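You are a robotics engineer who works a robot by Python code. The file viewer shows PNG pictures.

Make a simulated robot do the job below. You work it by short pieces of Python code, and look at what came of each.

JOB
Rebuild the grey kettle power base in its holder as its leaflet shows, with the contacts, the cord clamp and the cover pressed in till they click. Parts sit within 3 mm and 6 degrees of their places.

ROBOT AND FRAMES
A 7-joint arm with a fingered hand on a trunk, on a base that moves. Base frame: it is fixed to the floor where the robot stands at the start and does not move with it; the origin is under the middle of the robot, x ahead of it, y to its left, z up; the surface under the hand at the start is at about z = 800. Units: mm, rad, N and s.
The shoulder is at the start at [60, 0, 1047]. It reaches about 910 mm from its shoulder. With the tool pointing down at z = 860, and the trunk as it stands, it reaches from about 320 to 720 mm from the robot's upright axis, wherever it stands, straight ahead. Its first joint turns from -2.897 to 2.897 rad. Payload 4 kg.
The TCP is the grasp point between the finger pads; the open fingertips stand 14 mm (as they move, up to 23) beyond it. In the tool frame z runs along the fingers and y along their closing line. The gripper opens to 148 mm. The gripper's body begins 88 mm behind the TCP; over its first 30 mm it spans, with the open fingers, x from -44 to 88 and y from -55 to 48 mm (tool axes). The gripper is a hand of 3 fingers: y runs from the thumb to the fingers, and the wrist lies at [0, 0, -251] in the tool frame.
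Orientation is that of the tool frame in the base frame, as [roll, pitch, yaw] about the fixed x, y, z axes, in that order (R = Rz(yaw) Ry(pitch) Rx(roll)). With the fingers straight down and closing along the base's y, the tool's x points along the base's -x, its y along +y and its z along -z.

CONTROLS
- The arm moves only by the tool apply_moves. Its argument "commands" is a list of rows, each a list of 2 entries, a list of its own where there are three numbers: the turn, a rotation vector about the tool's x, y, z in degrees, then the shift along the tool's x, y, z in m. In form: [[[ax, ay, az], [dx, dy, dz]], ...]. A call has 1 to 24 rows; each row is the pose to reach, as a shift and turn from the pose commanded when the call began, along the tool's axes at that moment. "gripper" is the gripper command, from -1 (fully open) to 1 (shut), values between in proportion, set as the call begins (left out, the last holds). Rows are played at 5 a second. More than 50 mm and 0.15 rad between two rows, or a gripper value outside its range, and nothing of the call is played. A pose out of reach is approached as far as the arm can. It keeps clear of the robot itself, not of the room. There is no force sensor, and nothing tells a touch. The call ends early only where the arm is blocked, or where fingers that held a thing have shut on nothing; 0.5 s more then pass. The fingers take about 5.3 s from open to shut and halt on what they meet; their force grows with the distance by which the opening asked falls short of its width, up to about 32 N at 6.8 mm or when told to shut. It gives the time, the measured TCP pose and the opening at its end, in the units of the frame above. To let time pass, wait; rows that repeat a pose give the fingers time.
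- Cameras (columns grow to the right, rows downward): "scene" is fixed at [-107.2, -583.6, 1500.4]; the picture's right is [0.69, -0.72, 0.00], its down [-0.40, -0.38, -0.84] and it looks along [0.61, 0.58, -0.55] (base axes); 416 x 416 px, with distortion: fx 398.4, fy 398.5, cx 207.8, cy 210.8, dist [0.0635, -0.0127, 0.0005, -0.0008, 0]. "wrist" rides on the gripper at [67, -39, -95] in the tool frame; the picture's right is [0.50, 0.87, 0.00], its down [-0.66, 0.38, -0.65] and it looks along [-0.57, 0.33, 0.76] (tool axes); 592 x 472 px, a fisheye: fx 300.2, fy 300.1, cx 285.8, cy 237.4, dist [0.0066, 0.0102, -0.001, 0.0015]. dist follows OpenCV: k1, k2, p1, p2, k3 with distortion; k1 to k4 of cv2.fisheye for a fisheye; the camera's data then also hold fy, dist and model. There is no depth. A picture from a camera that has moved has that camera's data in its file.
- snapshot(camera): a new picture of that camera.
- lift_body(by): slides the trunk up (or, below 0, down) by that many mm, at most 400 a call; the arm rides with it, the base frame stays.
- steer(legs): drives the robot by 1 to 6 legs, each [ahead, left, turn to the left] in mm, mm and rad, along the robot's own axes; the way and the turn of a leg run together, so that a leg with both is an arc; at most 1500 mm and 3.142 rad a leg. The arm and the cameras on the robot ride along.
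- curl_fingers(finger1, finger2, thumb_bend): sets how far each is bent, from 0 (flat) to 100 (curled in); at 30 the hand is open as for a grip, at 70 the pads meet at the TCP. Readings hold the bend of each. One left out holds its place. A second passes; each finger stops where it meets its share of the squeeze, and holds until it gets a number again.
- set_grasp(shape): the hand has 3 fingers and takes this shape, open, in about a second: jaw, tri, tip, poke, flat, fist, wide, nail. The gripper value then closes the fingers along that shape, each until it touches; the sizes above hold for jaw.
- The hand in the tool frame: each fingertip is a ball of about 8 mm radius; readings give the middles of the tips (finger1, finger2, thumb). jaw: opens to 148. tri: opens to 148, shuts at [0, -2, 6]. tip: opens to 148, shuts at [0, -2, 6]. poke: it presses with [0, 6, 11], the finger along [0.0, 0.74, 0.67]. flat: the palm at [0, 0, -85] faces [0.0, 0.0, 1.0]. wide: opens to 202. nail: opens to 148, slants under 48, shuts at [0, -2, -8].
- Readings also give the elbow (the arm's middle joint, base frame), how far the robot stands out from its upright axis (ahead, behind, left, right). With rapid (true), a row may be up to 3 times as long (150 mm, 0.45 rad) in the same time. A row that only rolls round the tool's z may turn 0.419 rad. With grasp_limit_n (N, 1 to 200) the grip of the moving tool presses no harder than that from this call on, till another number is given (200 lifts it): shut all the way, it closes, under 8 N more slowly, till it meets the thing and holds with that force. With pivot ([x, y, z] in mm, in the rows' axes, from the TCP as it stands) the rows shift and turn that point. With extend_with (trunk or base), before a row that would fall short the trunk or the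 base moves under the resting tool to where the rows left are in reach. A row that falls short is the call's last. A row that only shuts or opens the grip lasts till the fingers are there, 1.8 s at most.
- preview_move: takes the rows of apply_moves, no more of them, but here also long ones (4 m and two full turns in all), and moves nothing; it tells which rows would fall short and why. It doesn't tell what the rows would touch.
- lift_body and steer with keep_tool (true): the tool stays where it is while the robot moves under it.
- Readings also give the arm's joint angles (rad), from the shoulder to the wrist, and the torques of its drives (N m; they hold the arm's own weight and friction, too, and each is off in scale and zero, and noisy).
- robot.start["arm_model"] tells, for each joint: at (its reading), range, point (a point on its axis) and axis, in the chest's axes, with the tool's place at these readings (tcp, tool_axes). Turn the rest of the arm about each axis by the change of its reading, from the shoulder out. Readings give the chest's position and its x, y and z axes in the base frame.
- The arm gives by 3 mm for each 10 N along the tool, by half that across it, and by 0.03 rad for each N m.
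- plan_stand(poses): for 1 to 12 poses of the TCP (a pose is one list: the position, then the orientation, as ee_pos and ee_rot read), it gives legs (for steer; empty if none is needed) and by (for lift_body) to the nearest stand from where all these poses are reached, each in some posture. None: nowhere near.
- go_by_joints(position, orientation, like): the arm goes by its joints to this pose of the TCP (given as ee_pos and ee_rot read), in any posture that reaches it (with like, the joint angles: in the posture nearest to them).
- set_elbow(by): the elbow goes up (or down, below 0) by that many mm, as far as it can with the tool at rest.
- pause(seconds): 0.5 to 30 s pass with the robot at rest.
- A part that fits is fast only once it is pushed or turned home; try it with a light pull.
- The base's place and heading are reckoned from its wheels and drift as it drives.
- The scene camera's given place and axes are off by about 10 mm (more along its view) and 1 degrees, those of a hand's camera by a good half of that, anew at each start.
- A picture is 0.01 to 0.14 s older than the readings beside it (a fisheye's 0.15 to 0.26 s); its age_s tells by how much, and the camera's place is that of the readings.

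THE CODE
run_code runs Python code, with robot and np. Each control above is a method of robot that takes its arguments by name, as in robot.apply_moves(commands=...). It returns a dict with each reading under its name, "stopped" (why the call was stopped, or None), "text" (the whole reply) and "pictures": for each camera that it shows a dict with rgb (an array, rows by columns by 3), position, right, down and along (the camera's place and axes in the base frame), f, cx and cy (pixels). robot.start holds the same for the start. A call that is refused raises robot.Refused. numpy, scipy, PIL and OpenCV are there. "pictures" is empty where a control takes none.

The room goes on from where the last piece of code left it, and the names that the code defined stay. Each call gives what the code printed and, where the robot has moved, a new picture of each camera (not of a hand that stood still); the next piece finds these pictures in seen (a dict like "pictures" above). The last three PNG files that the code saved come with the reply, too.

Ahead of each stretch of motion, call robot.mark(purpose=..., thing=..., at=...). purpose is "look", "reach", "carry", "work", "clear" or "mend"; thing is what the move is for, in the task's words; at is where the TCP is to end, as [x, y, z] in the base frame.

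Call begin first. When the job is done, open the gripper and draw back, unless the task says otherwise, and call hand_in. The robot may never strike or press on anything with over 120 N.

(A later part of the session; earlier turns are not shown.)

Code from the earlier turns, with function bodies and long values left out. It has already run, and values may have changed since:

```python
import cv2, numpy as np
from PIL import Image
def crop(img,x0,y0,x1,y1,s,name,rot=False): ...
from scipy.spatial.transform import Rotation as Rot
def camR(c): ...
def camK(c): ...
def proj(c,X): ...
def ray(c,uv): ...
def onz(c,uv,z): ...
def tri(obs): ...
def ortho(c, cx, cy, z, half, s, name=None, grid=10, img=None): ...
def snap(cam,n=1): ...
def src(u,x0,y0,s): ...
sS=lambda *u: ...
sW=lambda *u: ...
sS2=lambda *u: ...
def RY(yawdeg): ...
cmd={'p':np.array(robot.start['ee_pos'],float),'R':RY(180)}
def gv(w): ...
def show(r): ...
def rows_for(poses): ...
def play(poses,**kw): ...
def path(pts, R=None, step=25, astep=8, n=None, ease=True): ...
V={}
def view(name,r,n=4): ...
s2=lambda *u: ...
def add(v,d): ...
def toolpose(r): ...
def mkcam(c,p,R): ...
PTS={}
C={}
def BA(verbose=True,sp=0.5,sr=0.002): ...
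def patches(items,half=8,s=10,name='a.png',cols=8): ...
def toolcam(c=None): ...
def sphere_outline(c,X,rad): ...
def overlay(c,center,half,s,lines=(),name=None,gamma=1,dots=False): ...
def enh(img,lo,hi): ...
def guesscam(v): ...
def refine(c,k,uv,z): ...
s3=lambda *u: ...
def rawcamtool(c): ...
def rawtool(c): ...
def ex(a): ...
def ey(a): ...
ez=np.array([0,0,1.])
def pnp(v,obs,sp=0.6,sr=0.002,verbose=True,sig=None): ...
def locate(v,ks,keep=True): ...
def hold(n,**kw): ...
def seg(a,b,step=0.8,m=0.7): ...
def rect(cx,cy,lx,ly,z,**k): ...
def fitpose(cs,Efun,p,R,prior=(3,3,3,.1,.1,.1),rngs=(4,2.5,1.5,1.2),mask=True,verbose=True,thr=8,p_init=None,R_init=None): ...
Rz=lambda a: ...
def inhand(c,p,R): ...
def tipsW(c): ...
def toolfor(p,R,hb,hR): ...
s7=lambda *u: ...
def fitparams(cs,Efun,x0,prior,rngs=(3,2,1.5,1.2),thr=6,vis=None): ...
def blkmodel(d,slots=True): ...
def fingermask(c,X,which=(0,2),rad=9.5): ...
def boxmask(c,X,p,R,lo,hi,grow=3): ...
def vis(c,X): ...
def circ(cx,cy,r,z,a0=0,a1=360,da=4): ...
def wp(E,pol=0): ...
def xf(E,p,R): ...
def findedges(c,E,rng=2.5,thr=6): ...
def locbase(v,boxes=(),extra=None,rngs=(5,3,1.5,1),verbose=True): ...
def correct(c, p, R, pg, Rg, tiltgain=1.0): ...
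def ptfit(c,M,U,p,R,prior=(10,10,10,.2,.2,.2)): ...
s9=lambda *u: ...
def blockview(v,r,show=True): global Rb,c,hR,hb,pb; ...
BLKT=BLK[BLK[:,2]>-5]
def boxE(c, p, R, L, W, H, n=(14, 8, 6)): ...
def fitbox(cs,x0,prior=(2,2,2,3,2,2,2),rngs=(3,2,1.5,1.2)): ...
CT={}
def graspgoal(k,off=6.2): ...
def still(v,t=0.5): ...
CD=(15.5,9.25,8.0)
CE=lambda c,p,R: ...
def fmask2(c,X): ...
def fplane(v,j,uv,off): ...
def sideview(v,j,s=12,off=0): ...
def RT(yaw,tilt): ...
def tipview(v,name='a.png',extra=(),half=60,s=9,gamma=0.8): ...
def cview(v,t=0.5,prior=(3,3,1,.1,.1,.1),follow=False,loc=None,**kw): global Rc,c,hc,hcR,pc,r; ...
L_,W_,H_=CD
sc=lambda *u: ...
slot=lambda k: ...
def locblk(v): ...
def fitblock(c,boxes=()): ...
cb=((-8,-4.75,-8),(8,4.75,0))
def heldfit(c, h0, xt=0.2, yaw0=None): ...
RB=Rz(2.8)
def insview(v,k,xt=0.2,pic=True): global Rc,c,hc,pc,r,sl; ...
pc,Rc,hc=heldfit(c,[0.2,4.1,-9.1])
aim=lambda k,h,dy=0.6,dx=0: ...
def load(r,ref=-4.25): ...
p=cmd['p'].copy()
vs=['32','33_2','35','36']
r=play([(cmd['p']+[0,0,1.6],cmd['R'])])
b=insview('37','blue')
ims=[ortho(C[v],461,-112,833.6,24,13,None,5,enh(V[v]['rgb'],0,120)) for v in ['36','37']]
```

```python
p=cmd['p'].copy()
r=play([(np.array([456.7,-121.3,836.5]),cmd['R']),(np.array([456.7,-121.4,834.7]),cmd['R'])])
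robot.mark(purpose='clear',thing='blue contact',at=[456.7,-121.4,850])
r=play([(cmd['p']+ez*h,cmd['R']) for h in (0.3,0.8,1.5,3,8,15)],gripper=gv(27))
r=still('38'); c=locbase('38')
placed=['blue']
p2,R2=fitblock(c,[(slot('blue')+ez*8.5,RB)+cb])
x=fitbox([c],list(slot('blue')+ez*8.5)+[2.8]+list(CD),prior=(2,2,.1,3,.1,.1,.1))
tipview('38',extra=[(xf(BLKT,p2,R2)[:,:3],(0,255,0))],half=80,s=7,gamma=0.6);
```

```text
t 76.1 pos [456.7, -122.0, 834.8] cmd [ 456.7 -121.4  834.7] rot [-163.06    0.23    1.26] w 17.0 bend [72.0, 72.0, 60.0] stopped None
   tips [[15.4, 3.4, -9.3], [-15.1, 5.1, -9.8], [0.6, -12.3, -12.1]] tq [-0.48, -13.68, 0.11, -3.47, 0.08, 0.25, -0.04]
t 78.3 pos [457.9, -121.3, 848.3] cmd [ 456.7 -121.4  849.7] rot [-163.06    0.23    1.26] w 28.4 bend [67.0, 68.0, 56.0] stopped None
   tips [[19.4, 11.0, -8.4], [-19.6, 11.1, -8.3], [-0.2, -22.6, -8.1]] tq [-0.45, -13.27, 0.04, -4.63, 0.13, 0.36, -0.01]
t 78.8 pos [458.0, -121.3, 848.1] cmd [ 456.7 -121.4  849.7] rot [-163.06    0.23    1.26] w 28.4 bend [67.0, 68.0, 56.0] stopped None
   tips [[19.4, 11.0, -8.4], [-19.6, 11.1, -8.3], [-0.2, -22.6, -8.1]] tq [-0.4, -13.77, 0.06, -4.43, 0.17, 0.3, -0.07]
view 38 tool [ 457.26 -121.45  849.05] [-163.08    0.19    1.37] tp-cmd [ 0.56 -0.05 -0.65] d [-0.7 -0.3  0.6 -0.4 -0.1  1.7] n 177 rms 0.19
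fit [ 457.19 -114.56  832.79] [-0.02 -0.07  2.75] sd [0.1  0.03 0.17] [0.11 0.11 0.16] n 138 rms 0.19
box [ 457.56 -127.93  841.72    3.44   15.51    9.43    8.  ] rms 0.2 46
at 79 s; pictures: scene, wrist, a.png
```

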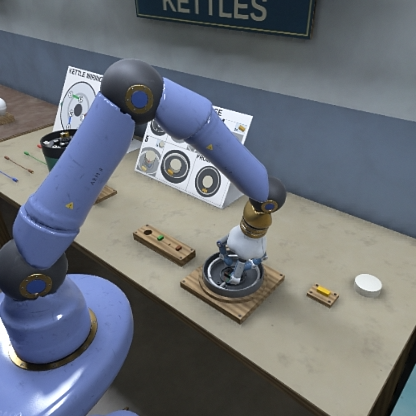

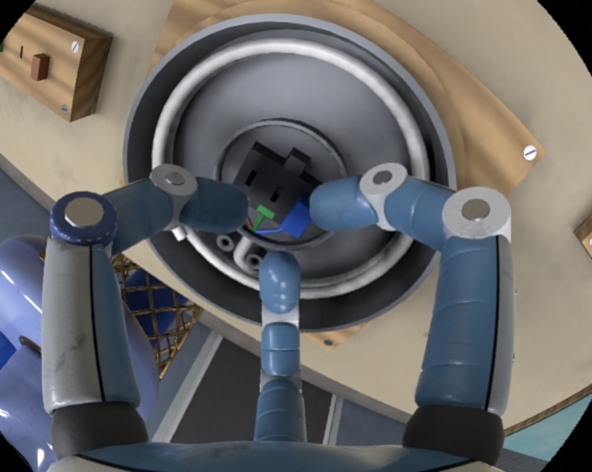

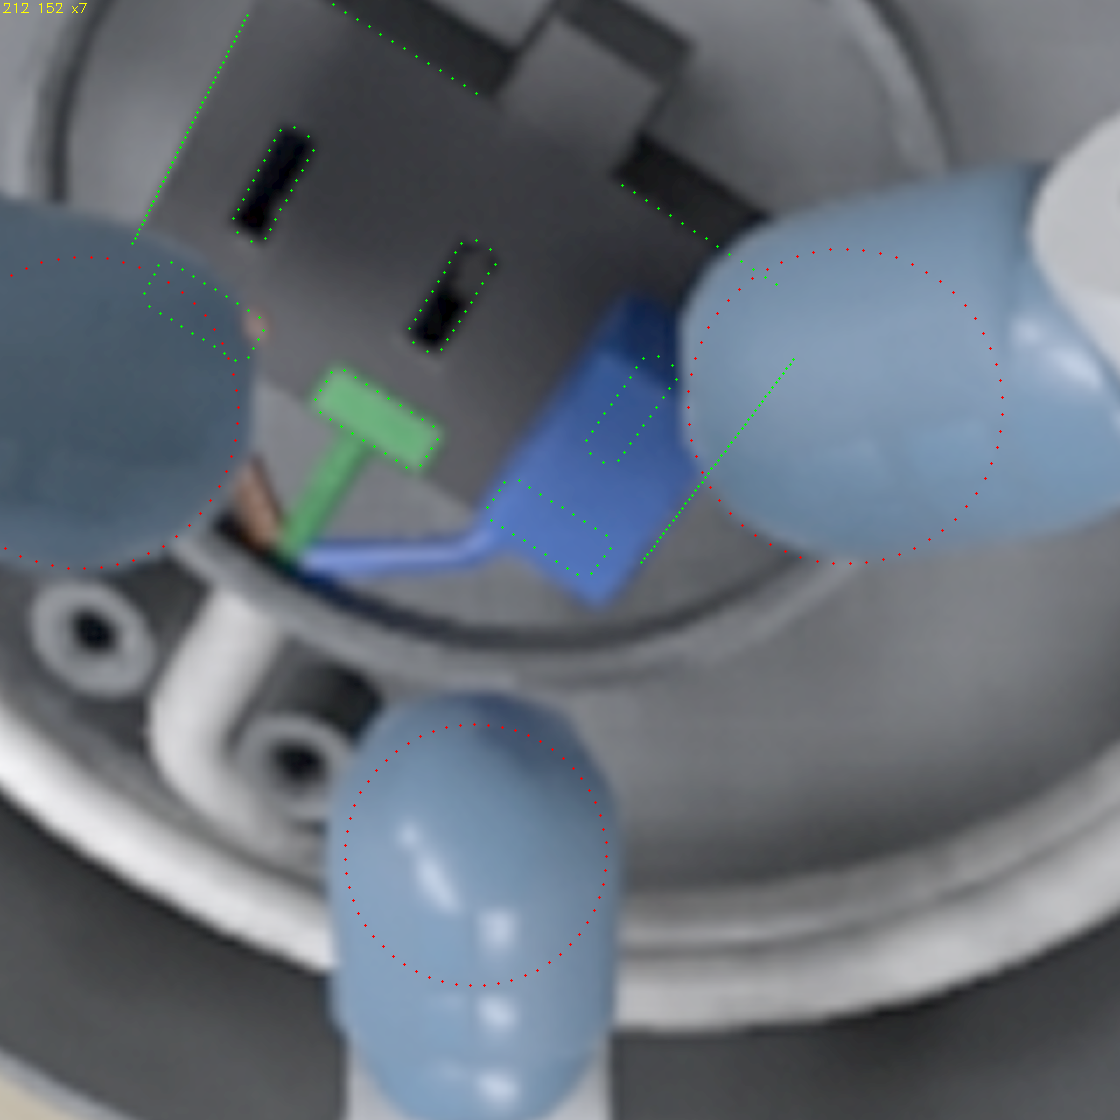

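```python
pB=np.array([457.0,-114.5,833.1])
def approach(k,v):
    global r,c,pc,Rc
    Rg=RT(2.5,17); g=CT[k][:3]*[1,1,0]+[-0.9,10.85,830.1]
    robot.mark(purpose='reach',thing=k+' contact',at=(g-ez*3.7).tolist())
    r=play(path([[457,-120,905],g+[0,-8,75],g],Rg,step=19))
    pc=CT[k][:3].copy(); Rc=Rz(2.7)
    cview(v,prior=(3,3,.1,.01,.01,.1))
approach('green','40')
```

```text
t 82.4 pos [434.2, 141.0, 828.4] cmd [435.1 141.  830.1] rot [-1.6312e+02 -6.0000e-02  2.3500e+00] w 28.4 bend [67.0, 68.0, 56.0] stopped None
   tips [[19.4, 11.0, -8.4], [-19.6, 11.1, -8.3], [-0.2, -22.6, -8.1]] tq [-0.93, -11.73, 0.95, -4.17, 0.21, 0.08, -0.02]
t 82.9 pos [434.5, 141.1, 828.5] cmd [435.1 141.  830.1] rot [-1.6312e+02 -6.0000e-02  2.3500e+00] w 28.4 bend [67.0, 68.0, 56.0] stopped None
   tips [[19.4, 11.0, -8.4], [-19.6, 11.1, -8.3], [-0.2, -22.6, -8.1]] tq [-0.43, -12.53, 0.88, -3.8, 0.14, 0.16, -0.05]
view 40 tool [434.17 141.11 828.19] [-1.6291e+02 -8.0000e-02  2.5300e+00] tp-cmd [-0.96  0.11 -1.91] d [-0.5 -0.1 -0.6  2.9  0.6  2.8] {'t_nl': 0.72, 't_fl': 0.23, 't_nr': 4.32}
fit [436.52 130.99 831.99] [-0.   -0.44  2.04] sd [0.1  0.04 0.1 ] [0.5  0.52 0.32] n 62 rms 0.26
contact in tool [ 1.91  8.65 -6.62] [array([17.6, -2. ,  1. ]), array([-21.4,  -3.8,   0.9]), array([-3.4, 29.3, 10.6])]
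at 83 s; pictures: scene, wrist, a.png
```

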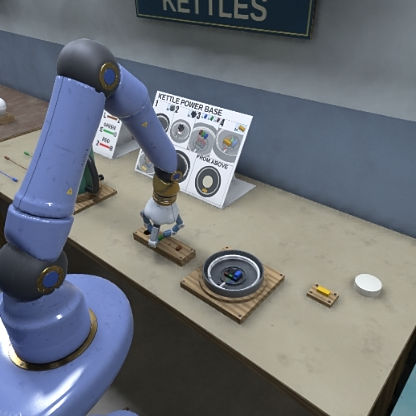

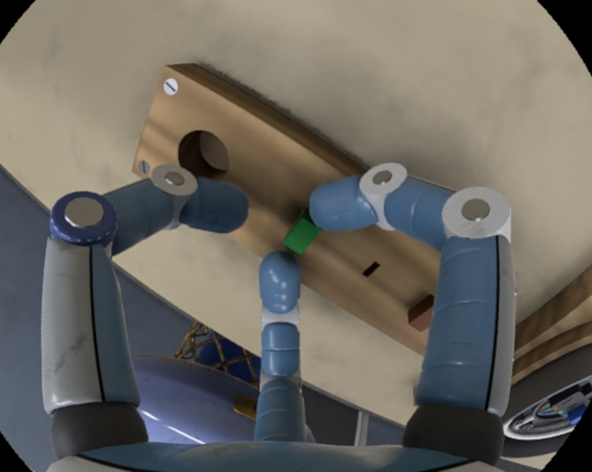

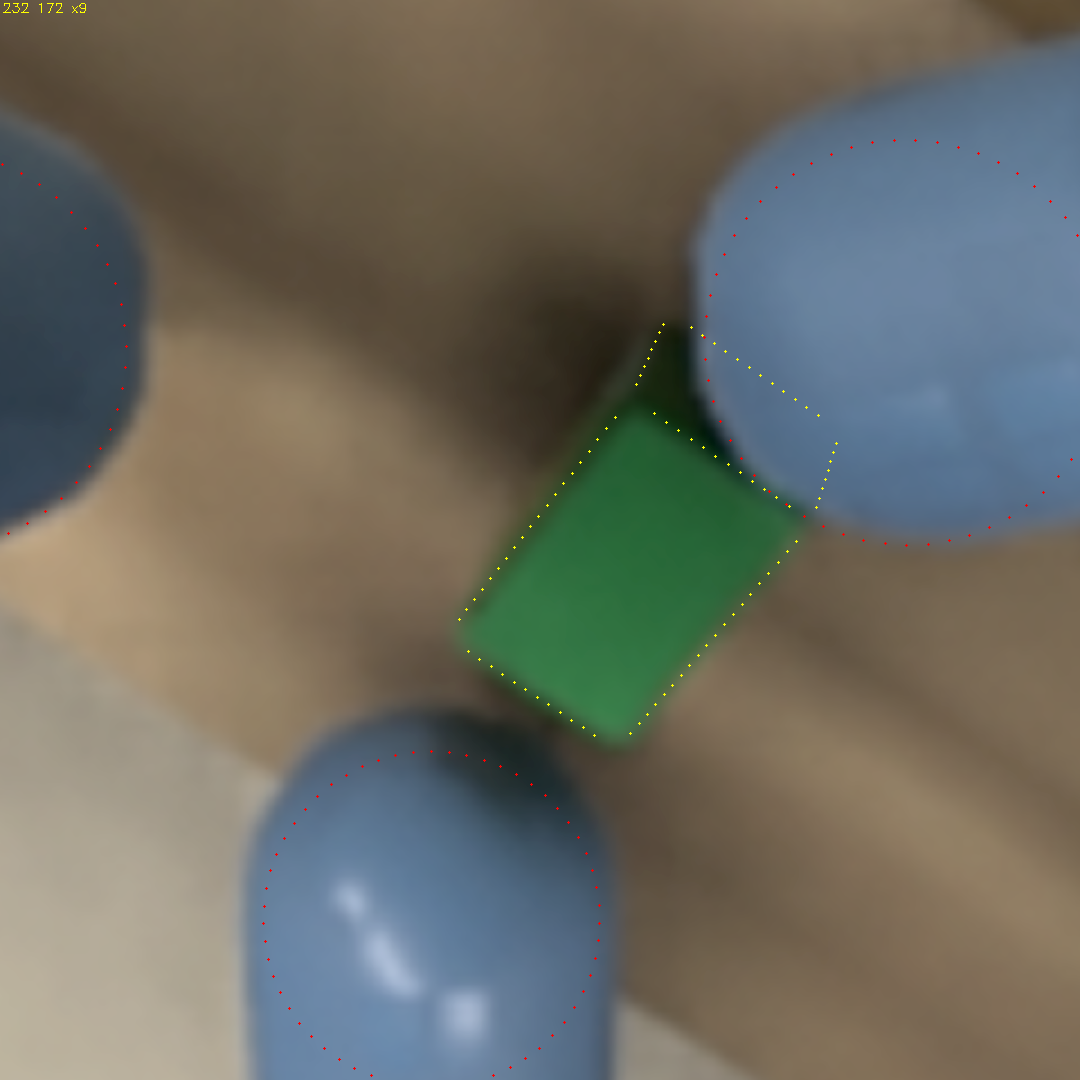

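```python
def loctray(v):
    g=guesscam(v); ks=[k for k in ['t_nl','t_fl','t_nr','t_fr','h_nl','h_fl']+[k for k in PTS if k.startswith('xsl_')] if fingermask(g,PTS[k]+np.array([[0,0,0],[3,0,0],[-3,0,0],[0,3,0],[0,-3,0]]),(0,1,2),8).all()]
    return locate(v,ks,keep=False)
c=locate('40',['t_nl','t_fl'],keep=False)
PTS['xsl_blue']=onz(c,refine(c,'xsl_blue',np.array([371,269.]),823.5),823.5); print(PTS['xsl_blue'])
pc,Rc=fitpose(c,CE,CT['green'][:3],Rz(2.7),prior=(3,3,.1,.01,.01,.1)); hc,hcR=inhand(c,pc,Rc); print(hc)
p=cmd['p'].copy(); d=ex(2.5)*hc[0]*0.9+ey(2.5)*(8.6-hc[1])
r=play([(p+d-ez*0.3,cmd['R']),(p+d-ez*1.8,cmd['R']),(p+d-ez*3.6,cmd['R'])])
cview('41',prior=(3,3,.1,.01,.01,.1),loc=loctray);
```

```text
view 40 tool [433.97 141.09 828.69] [-1.6309e+02 -5.0000e-02  2.2800e+00] tp-cmd [-1.16  0.09 -1.41] d [-0.7 -0.2 -0.1 -0.1  1.  -1.5] {'t_nl': 0.38, 't_fl': 0.28}
[437.46383878  96.17503775 823.5       ]
fit [435.88 130.84 831.99] [ 0.01 -0.56  1.91] sd [0.09 0.04 0.1 ] [0.5  0.47 0.32] n 62 rms 0.25
[ 1.49971641  8.90643481 -6.15729188]
t 83.8 pos [436.0, 139.9, 827.3] cmd [436.5 140.8 826.5] rot [-163.12   -0.17    2.35] w 28.5 bend [68.0, 68.0, 56.0] stopped None
   tips [[19.0, 9.0, -9.3], [-18.8, 9.5, -9.5], [-0.2, -22.6, -8.1]] tq [-1.06, -10.56, 0.59, -3.3, 0.0, 0.07, -0.01]
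t 84.3 pos [436.0, 139.9, 827.3] cmd [436.5 140.8 826.5] rot [-163.18   -0.17    2.35] w 27.6 bend [68.0, 68.0, 56.0] stopped None
   tips [[19.0, 9.0, -9.3], [-18.8, 9.5, -9.5], [-0.2, -22.6, -8.1]] tq [-0.76, -10.84, 0.64, -2.85, 0.03, 0.12, -0.01]
view 41 tool [436.17 140.33 826.38] [-163.19   -0.17    2.25] tp-cmd [-0.32 -0.43 -0.12] d [-0.1  0.1 -0.8 -0.9  0.2 -1.6] {'t_fl': 0.08, 'xsl_blue': 0.03}
fit [435.8  130.88 832.01] [-0.23 -0.4   2.64] sd [0.08 0.03 0.1 ] [0.5  0.32 0.32] n 71 rms 0.24
contact in tool [-0.72  7.39 -8.11] [array([19.8, -1.1,  0.7]), array([-18. ,  -3.1,   0.7]), array([-0.6, 28.7,  8.7])]
at 84 s; pictures: scene, wrist, a.png
```

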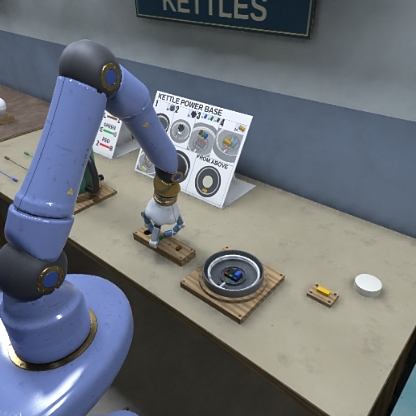

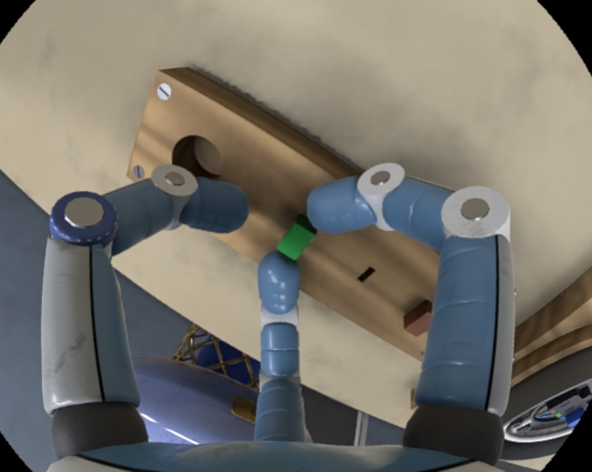

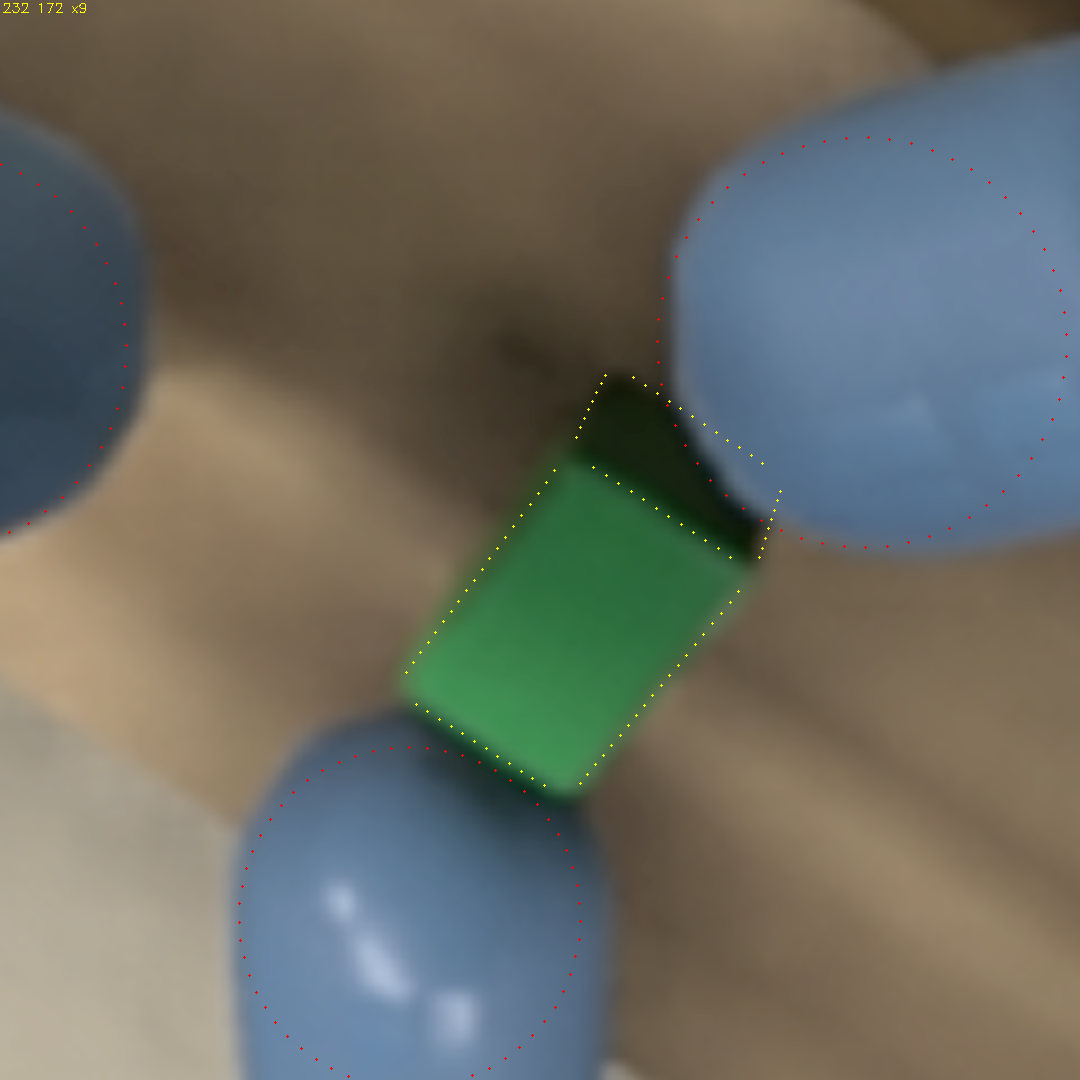

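```python
def loctray(v):
    g=guesscam(v); ks=[k for k in ['t_nl','t_fl','t_nr','t_fr']+[k for k in PTS if k.startswith('xsl_')] if k=='t_nl' or fingermask(g,PTS[k][None],(0,1,2),8).all()]
    return locate(v,ks,keep=False)
r=hold(1,gripper=gv(12.5),grasp_limit_n=10)
view('42',r); c=loctray('42'); heldfit(c,[0.2,4.5,-9])
robot.mark(purpose='carry',thing='green contact',at=[456.3,-107.8,837])
p=cmd['p'].copy()
r=play([(p+[0,-1.6,1.2],cmd['R']),(p+[0,-2.4,4.2],cmd['R'])])
r=still('43'); c=loctray('43'); pc,Rc,hc=heldfit(c,[0.2,4.5,-9])
Image.fromarray(np.hstack([tipview(v,half=45,s=8) for v in('42','43')])).save('a.png')
```

```text
t 89.4 pos [435.8, 139.0, 826.5] cmd [436.5 140.8 826.5] rot [-1.6312e+02 -6.0000e-02  2.3500e+00] w 17.4 bend [71.0, 71.0, 60.0] stopped None
   tips [[15.6, 6.3, -8.6], [-14.8, 7.3, -9.7], [0.0, -11.5, -12.5]] tq [-1.77, -12.39, 2.28, -4.09, 0.57, 0.28, -0.05]
view 42 tool [436.01 139.35 825.21] [-1.6316e+02 -3.0000e-02  2.2700e+00] tp-cmd [-0.48 -1.4  -1.29] d [ 0.1  0.2 -1.5 -0.7  0.4 -1. ] {'t_nl': 0.28, 't_fl': 0.25, 'xsl_blue': 0.06}
held [436.51 131.84 832.2 ] yaw 3.24 rel 0.97 in tool [ 0.2   5.18 -8.87]
t 90.2 pos [437.9, 138.7, 830.2] cmd [436.5 138.4 830.7] rot [-1.6312e+02 -6.0000e-02  2.3500e+00] w 16.6 bend [72.0, 71.0, 60.0] stopped None
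   tips [[15.6, 6.3, -8.6], [-15.2, 6.1, -8.9], [0.0, -11.5, -12.5]] tq [-0.24, -12.91, 0.81, -4.99, 0.32, -0.14, -0.08]
t 90.7 pos [438.0, 138.6, 830.2] cmd [436.5 138.4 830.7] rot [-1.6312e+02 -6.0000e-02  2.3500e+00] w 16.7 bend [72.0, 71.0, 60.0] stopped None
   tips [[15.6, 6.3, -8.6], [-15.2, 6.1, -8.9], [0.0, -11.5, -12.5]] tq [-0.43, -12.93, 0.79, -5.05, 0.29, -0.23, -0.09]
view 43 tool [436.29 138.32 828.98] [-1.6311e+02 -6.0000e-02  2.3400e+00] tp-cmd [-0.21 -0.03 -1.72] d [-1.6 -0.4 -1.2 -0.4  0.5  0.3] {'t_nl': 0.28, 't_fl': 0.13, 'xsl_blue': 0.06}
held [436.75 131.7  836.47] yaw 3.63 rel 1.29 in tool [ 0.2   4.17 -9.1 ]
at 91 s; pictures: scene, wrist, a.png
```

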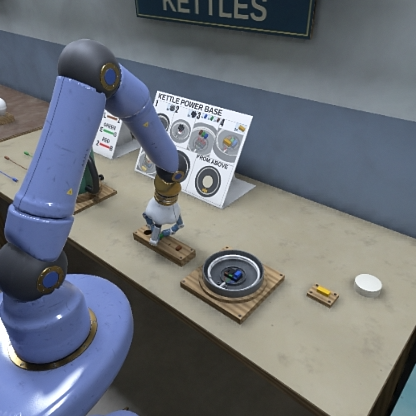

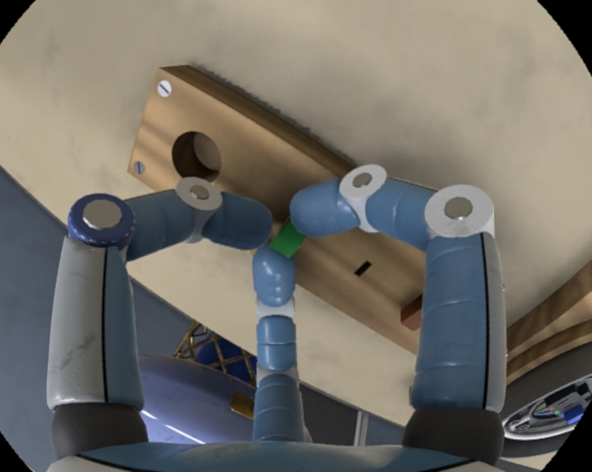

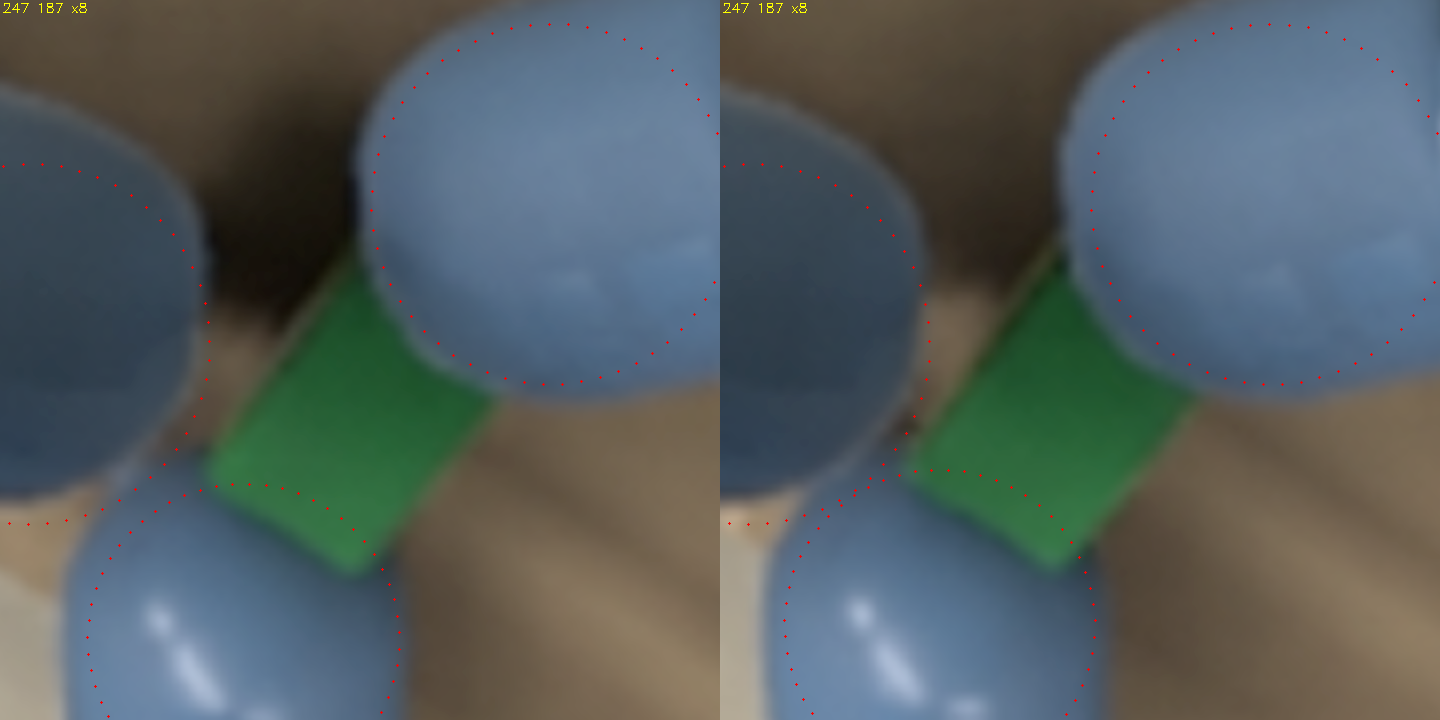

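```python
def carry_contact(k,v):
    global r
    p=cmd['p'].copy(); R=cmd['R']; g=slot(k)+[-0.2,6.3,12.0]
    first=[(p+[0,-0.4,4],R),(p+[0,-0.4,11],R)]
    cmd['p']=first[-1][0]; rest=path([p+[0,0,70],g+[0,3,60],g],RT(1.6,17),step=19); cmd['p']=p
    rest=rest[:-1]+[(0.7*g+0.3*rest[-2][0],rest[-1][1]),rest[-1]]
    r=play(first+rest)
    return insview(v,k)
carry_contact('green','44');
```

```text
t 94.8 pos [456.5, -108.8, 845.6] cmd [ 456.8 -108.2  845.1] rot [-162.95   -0.17    1.78] w 16.6 bend [72.0, 72.0, 60.0] stopped None
   tips [[15.5, 4.8, -9.1], [-14.9, 5.2, -9.5], [0.0, -11.5, -12.5]] tq [-0.1, -14.13, 0.01, -4.05, 0.22, 0.2, -0.1]
t 95.3 pos [456.5, -108.9, 845.7] cmd [ 456.8 -108.2  845.1] rot [-162.95   -0.17    1.78] w 16.6 bend [72.0, 72.0, 60.0] stopped None
   tips [[15.5, 4.8, -9.1], [-14.9, 5.2, -9.5], [0.0, -11.5, -12.5]] tq [-0.32, -13.88, 0.12, -4.36, 0.15, 0.28, -0.04]
view 44 tool [ 456.72 -108.86  844.05] [-162.93   -0.19    1.84] tp-cmd [-0.08 -0.66 -1.05] d [ 0.2 -0.5 -1.5 -0.2 -0.4  1.2] n 140 rms 0.16
held [ 457.09 -115.03  851.26] yaw 4.84 rel 2.99 in tool [ 0.2   3.79 -8.7 ]
fit [ 457.12 -114.39  833.2 ] [0.   0.   2.98] sd [0.19 0.03 0.28] [0.11 0.11 0.31] n 62 rms 0.17
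  rel to slot [ 0.07 -0.53 18.16]
at 95 s; pictures: scene, wrist, a.png
```

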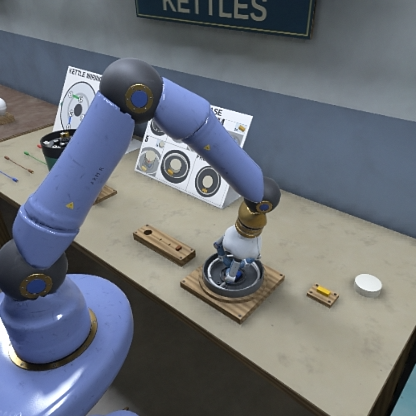

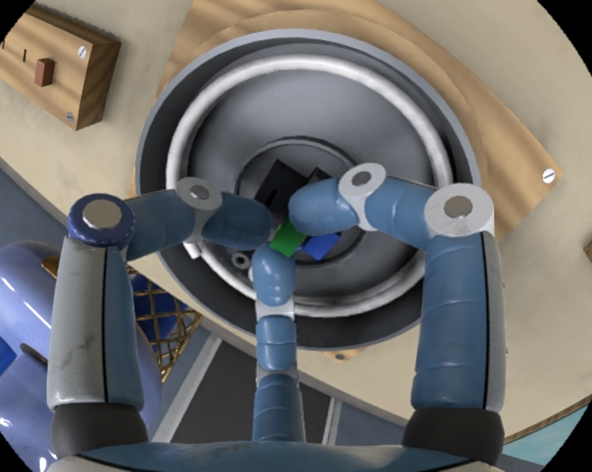

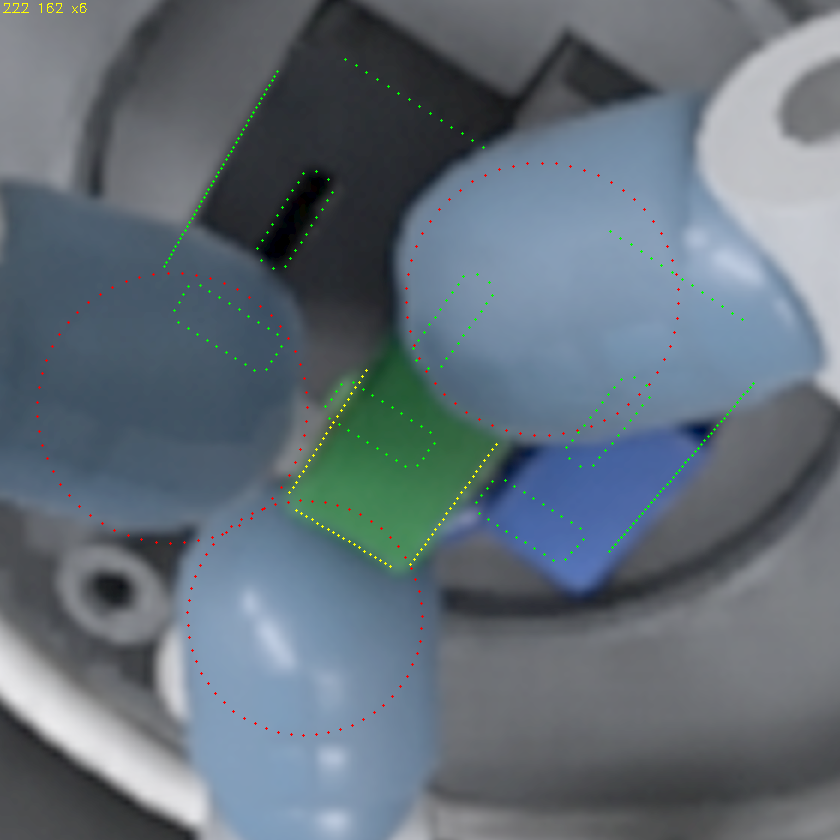

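```python
pB=np.array([457.05,-114.45,833.1])
pt,Rt=correct(c,pc,Rz(3.8),aim('green',6.0,0.2),RB)
r=play([(pt+ez*3.6,Rt),(pt+ez*2.2,Rt),(pt,Rt)])
ims=[insview('45','green')]; print('load',round(load(r),1))
if load(r)<1.2 and (c['tp']-cmd['p'])[2]<-0.5:
    p=cmd['p'].copy(); r=play([(p-ez*1.7,Rt),(p-ez*3.5,Rt)])
    ims.append(insview('46','green')); print('load',round(load(r),1))
Image.fromarray(np.hstack([a[150:700,150:750] for a in ims])).save('a.png')
```

```text
t 96.2 pos [456.6, -107.7, 842.7] cmd [ 456.9 -107.4  840.9] rot [-163.01   -0.23    0.69] w 17.1 bend [72.0, 72.0, 60.0] stopped None
   tips [[15.5, 3.7, -10.3], [-14.2, 3.6, -9.4], [0.0, -11.5, -12.5]] tq [-0.76, -12.32, 0.21, -3.37, 0.11, 0.05, -0.02]
t 96.7 pos [456.6, -107.7, 842.7] cmd [ 456.9 -107.4  840.9] rot [-163.01   -0.23    0.69] w 17.1 bend [72.0, 72.0, 60.0] stopped None
   tips [[15.5, 3.7, -10.3], [-14.2, 3.6, -9.4], [0.0, -11.5, -12.5]] tq [-0.7, -12.18, 0.34, -3.44, 0.16, 0.13, -0.05]
view 45 tool [ 456.9  -107.86  841.36] [-163.     -0.21    0.74] tp-cmd [ 0.05 -0.44  0.42] d [ 0.3 -0.2 -1.2 -0.2  0.1  0.6] n 135 rms 0.15
held [ 457.14 -113.42  850.05] yaw 3.19 rel 2.45 in tool [ 0.2   2.78 -9.93]
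fit [ 457.33 -114.38  833.16] [ 0.   -0.    2.66] sd [0.21 0.03 0.28] [0.11 0.11 0.36] n 53 rms 0.18
  rel to slot [ 0.14  1.02 16.95]
load 2.7
at 97 s; pictures: scene, wrist, a.png
```

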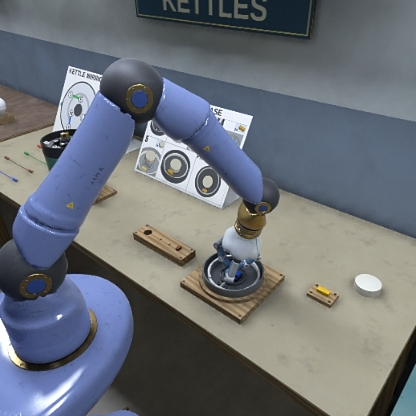

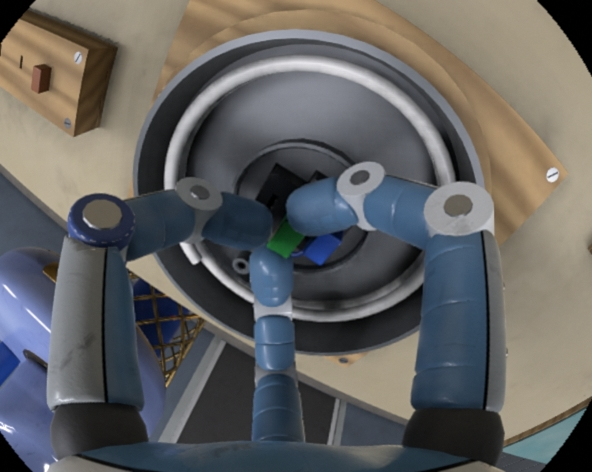

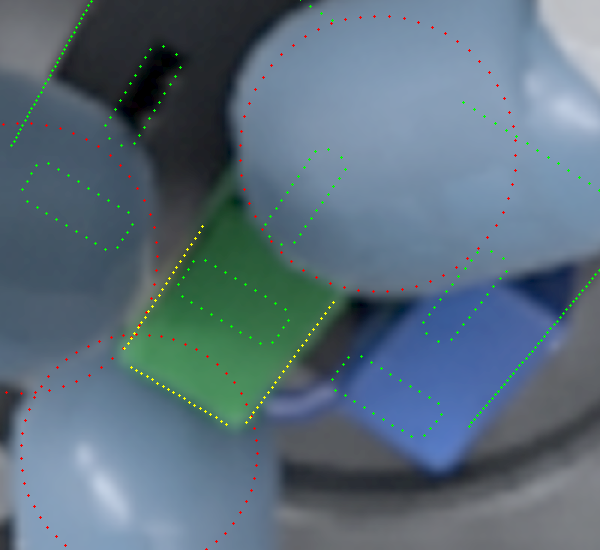

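```python
ims=[]
for v in ['41','43','44','45']:
    cc=C[v]
    if v=='41': p_=np.array([435.8,130.88,832.0])
    else: p_,R_,h_=heldfit(cc,[0.2,3.8,-9.2])
    d=cc['position']-p_; print(v,'camera angle',np.degrees(np.arctan2(d@ey(2.8),d[2])).round(1))
    ims.append(ortho(cc,p_[0]+2,p_[1],p_[2],12,25,None,2,enh(V[v]['rgb'],0,130)))
Image.fromarray(np.vstack([np.hstack(ims[:2]),np.hstack(ims[2:])])).save('a.png')
```

```text
41 camera angle 8.9
held [436.75 131.7  836.43] yaw 3.64 rel 1.3 in tool [ 0.2   4.18 -9.06]
43 camera angle 7.3
held [ 457.09 -115.04  851.24] yaw 4.85 rel 3.0 in tool [ 0.2   3.81 -8.68]
44 camera angle 6.5
held [ 457.14 -113.44  849.99] yaw 2.82 rel 2.09 in tool [ 0.2   2.81 -9.88]
45 camera angle 5.5
at 97 s; pictures: a.png
```

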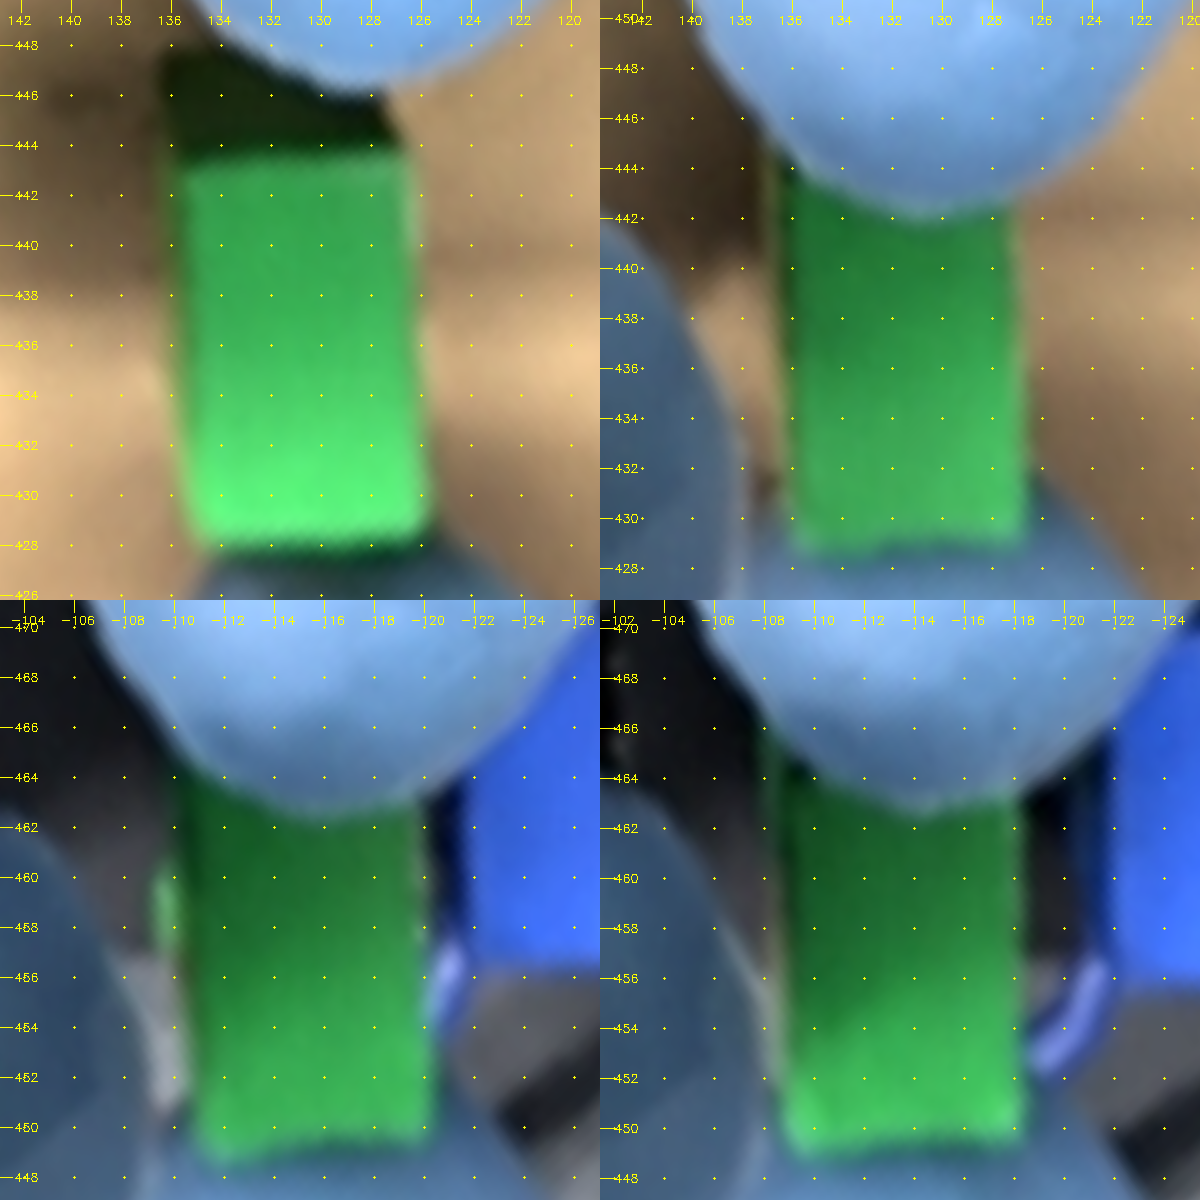

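```python
robot.mark(purpose='mend',thing='green contact',at=[456.9,-108.5,841])
p=cmd['p'].copy(); R=cmd['R']
r=play([(p+[0,-0.4,2.6],R),(p+[0,-1.1,2.9],R),(p+[0,-1.1,1.8],R),(p+[0,-1.1,0.4],R)])
ims=[insview('47','green')]; print('load',round(load(r),1))
Image.fromarray(np.hstack([a[150:700,150:750] for a in ims])).save('a.png')
```

```text
t 97.9 pos [456.3, -108.1, 840.7] cmd [ 456.9 -108.5  841.3] rot [-1.6301e+02 -6.0000e-02  6.9000e-01] w 17.1 bend [72.0, 72.0, 60.0] stopped None
   tips [[15.5, 3.7, -10.3], [-14.2, 3.6, -9.4], [0.0, -11.5, -12.5]] tq [-0.68, -12.84, 0.06, -3.44, 0.14, -0.01, -0.08]
t 98.5 pos [456.3, -108.0, 840.7] cmd [ 456.9 -108.5  841.3] rot [-163.01   -0.17    0.69] w 17.0 bend [72.0, 72.0, 60.0] stopped None
   tips [[15.5, 3.7, -10.3], [-14.2, 3.6, -9.4], [0.0, -11.5, -12.5]] tq [-0.54, -12.45, -0.07, -3.72, 0.09, 0.06, -0.04]
view 47 tool [ 457.31 -108.3   841.27] [-1.6298e+02 -1.6000e-01  7.4000e-01] tp-cmd [ 0.46  0.21 -0.08] d [ 0.8 -0.3  0.3 -0.1  0.2  0.6] n 133 rms 0.12
held [ 457.57 -114.13  849.92] yaw -1.28 rel -2.02 in tool [ 0.2   3.04 -9.97]
fit [ 457.37 -114.41  833.1 ] [ 0.   -0.    3.13] sd [0.23 0.03 0.28] [0.11 0.11 0.39] n 49 rms 0.18
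  rel to slot [ 0.53  0.29 16.82]
load 1.8
at 99 s; pictures: scene, wrist, a.png
```

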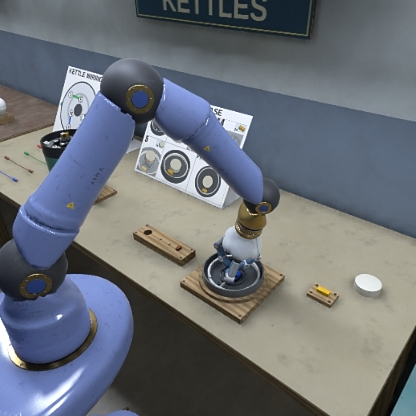

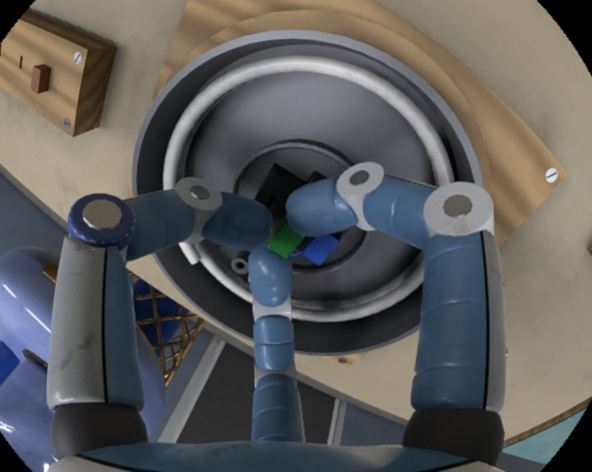

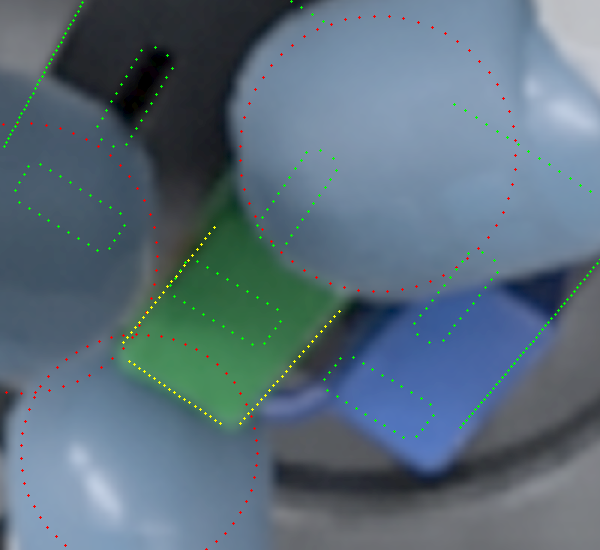

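```python
def profile(v,p_,yaw=2.8,x0=-3,x1=4):
    cc=C[v]; ys=np.arange(-8,8,0.05); xs=np.arange(x0,x1,0.25)
    X=p_+xs[:,None,None]*ex(yaw)+ys[None,:,None]*ey(yaw)
    uv=proj(cc,X).astype(np.float32); o=cv2.remap(cc['rgb'].astype(np.float32),uv[...,0],uv[...,1],cv2.INTER_CUBIC).mean(0)
    im=np.full((260,640,3),255,np.uint8)
    for y in range(-8,9): cv2.line(im,(int((8-y)*40),0),(int((8-y)*40),260),(210,210,210),1); cv2.putText(im,str(y),(int((8-y)*40)-6,255),0,0.4,(0,0,0),1)
    for ch,col in enumerate([(255,0,0),(0,150,0),(0,0,255)]): cv2.polylines(im,[np.c_[(8-ys)*40,240-o[:,ch]*2].astype(np.int32)],False,col,1,cv2.LINE_AA)
    cv2.putText(im,v,(5,15),0,0.5,(0,0,0),1); return im
PP={'41':[435.8,130.88,832.0],'43':[436.75,131.7,836.43],'45':[457.14,-113.44,849.99],'47':[457.57,-114.0,849.9]}
pr=[profile(v,np.array(PP[v])) for v in PP]
Image.fromarray(np.vstack([np.hstack(pr[:2]),np.hstack(pr[2:])])).save('b.png')
Image.fromarray(np.hstack([ortho(C[v],459,-113.5,850,12,25,None,2,enh(V[v]['rgb'],0,120)) for v in('45','47')])).save('a.png')
```

```text
at 99 s; pictures: b.png, a.png
```

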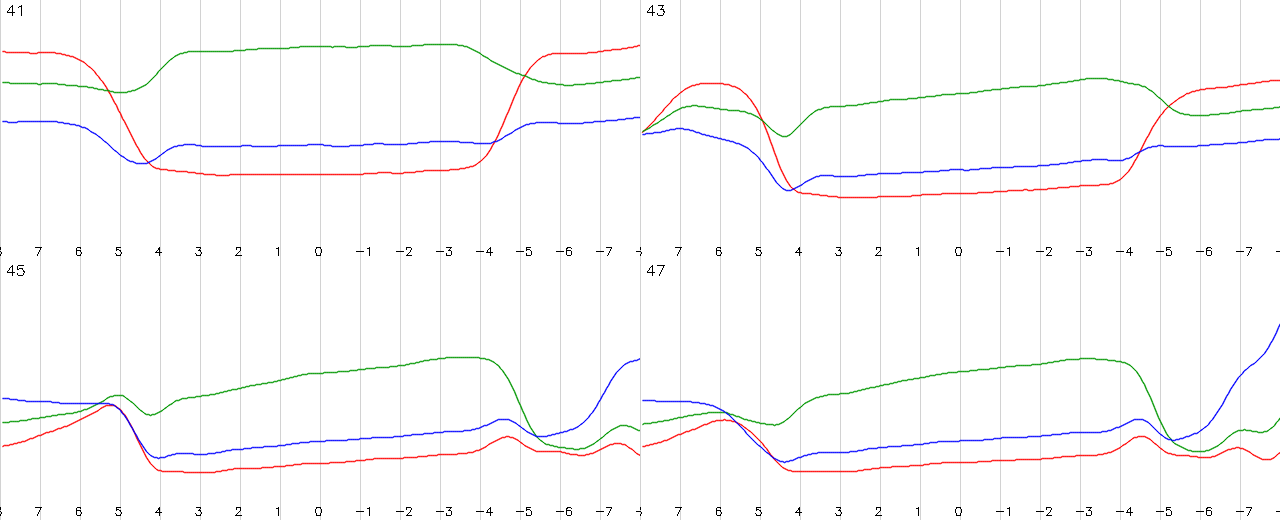

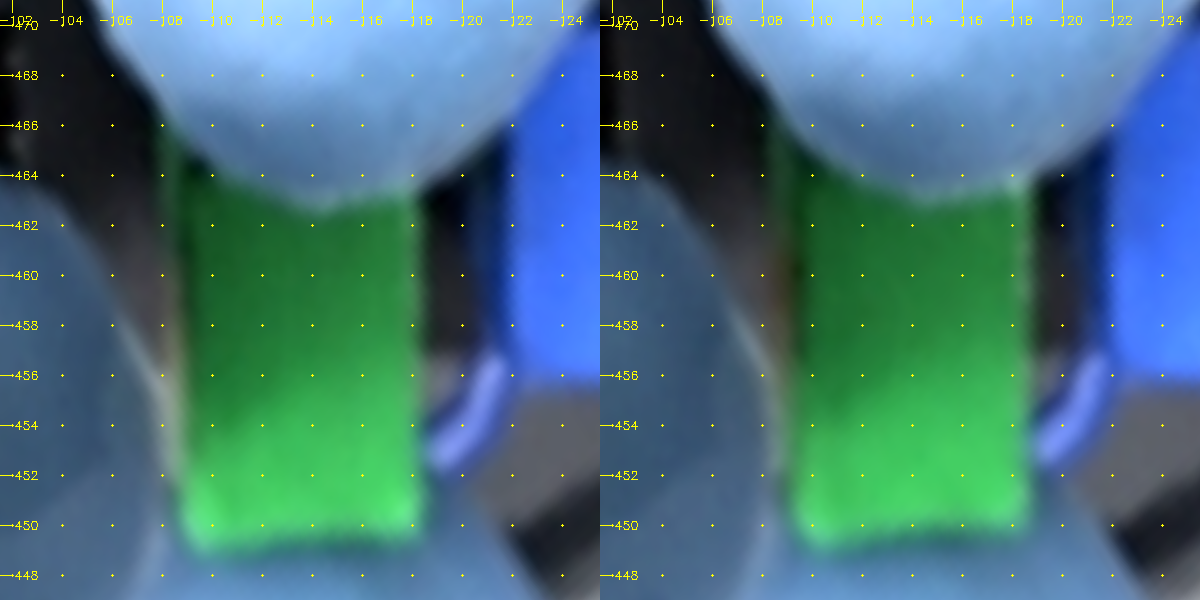

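```python
pc=np.array([457.57,-114.45,849.9]); Rc=Rot.from_rotvec(np.radians(4.0)*ex(2.8))*Rz(2.2)
pt,Rt=correct(c,pc,Rc,[457.2,-114.3,852.0],RB)
pt[2]+=1.6
r=play([(cmd['p']+ez*3,cmd['R']),(pt,Rt)])
r=still('48'); c=locbase('48'); print('load',load(r))
W9=9.0
TOPE=np.vstack([seg((-L_/2,-W9/2,0),(L_/2-2,-W9/2,0),0.4,1),seg((-L_/2,-W9/2,0),(-L_/2,W9/2,0),0.4,1)])
pc,Rc,hc=heldfit(c,[0.2,4.1,-9.1]); print(RB.inv().apply(pc-slot('green')))
def camang(c,p): d=c['position']-p; return np.degrees(np.arctan2(d@ey(2.8),d[2])).round(1)
print(camang(c,pc))
def stripview(v,p):
    a=ortho(C[v],p[0]+2,p[1],p[2],12,25,None,2,enh(V[v]['rgb'],0,110))
    b=np.vstack([profile(v,p),profile(v,p,x0=4.5,x1=6.5),np.full((80,640,3),255,np.uint8)])
    Image.fromarray(np.hstack([a,b])).save('a.png')
stripview('48',pc)
```

```text
t 99.3 pos [456.6, -109.2, 843.6] cmd [ 456.5 -109.   844.6] rot [-166.73   -0.34    1.26] w 16.6 bend [72.0, 72.0, 60.0] stopped None
   tips [[15.5, 3.7, -10.3], [-14.2, 3.6, -9.4], [0.0, -11.5, -12.5]] tq [-0.27, -13.74, -0.48, -4.26, 0.05, 0.18, -0.06]
t 99.8 pos [456.7, -109.3, 843.7] cmd [ 456.5 -109.   844.6] rot [-1.6685e+02 -1.1000e-01  1.3200e+00] w 16.6 bend [72.0, 72.0, 60.0] stopped None
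   tips [[15.5, 3.7, -10.3], [-14.2, 3.6, -9.4], [0.0, -11.5, -12.5]] tq [-0.23, -13.37, 0.0, -4.39, 0.14, 0.21, -0.06]
view 48 tool [ 457.03 -108.7   843.96] [-166.87   -0.2     1.38] tp-cmd [ 0.57  0.29 -0.67] d [ 0.3  0.4 -0.  -0.7 -0.8  1.2] n 139 rms 0.18
load -0.4666666666666656
held [ 457.33 -114.19  852.89] yaw -0.93 rel -2.31 in tool [ 0.2   3.32 -9.94]
[ 0.29341362  0.24601181 19.78690158]
10.2
at 100 s; pictures: scene, wrist, a.png
```

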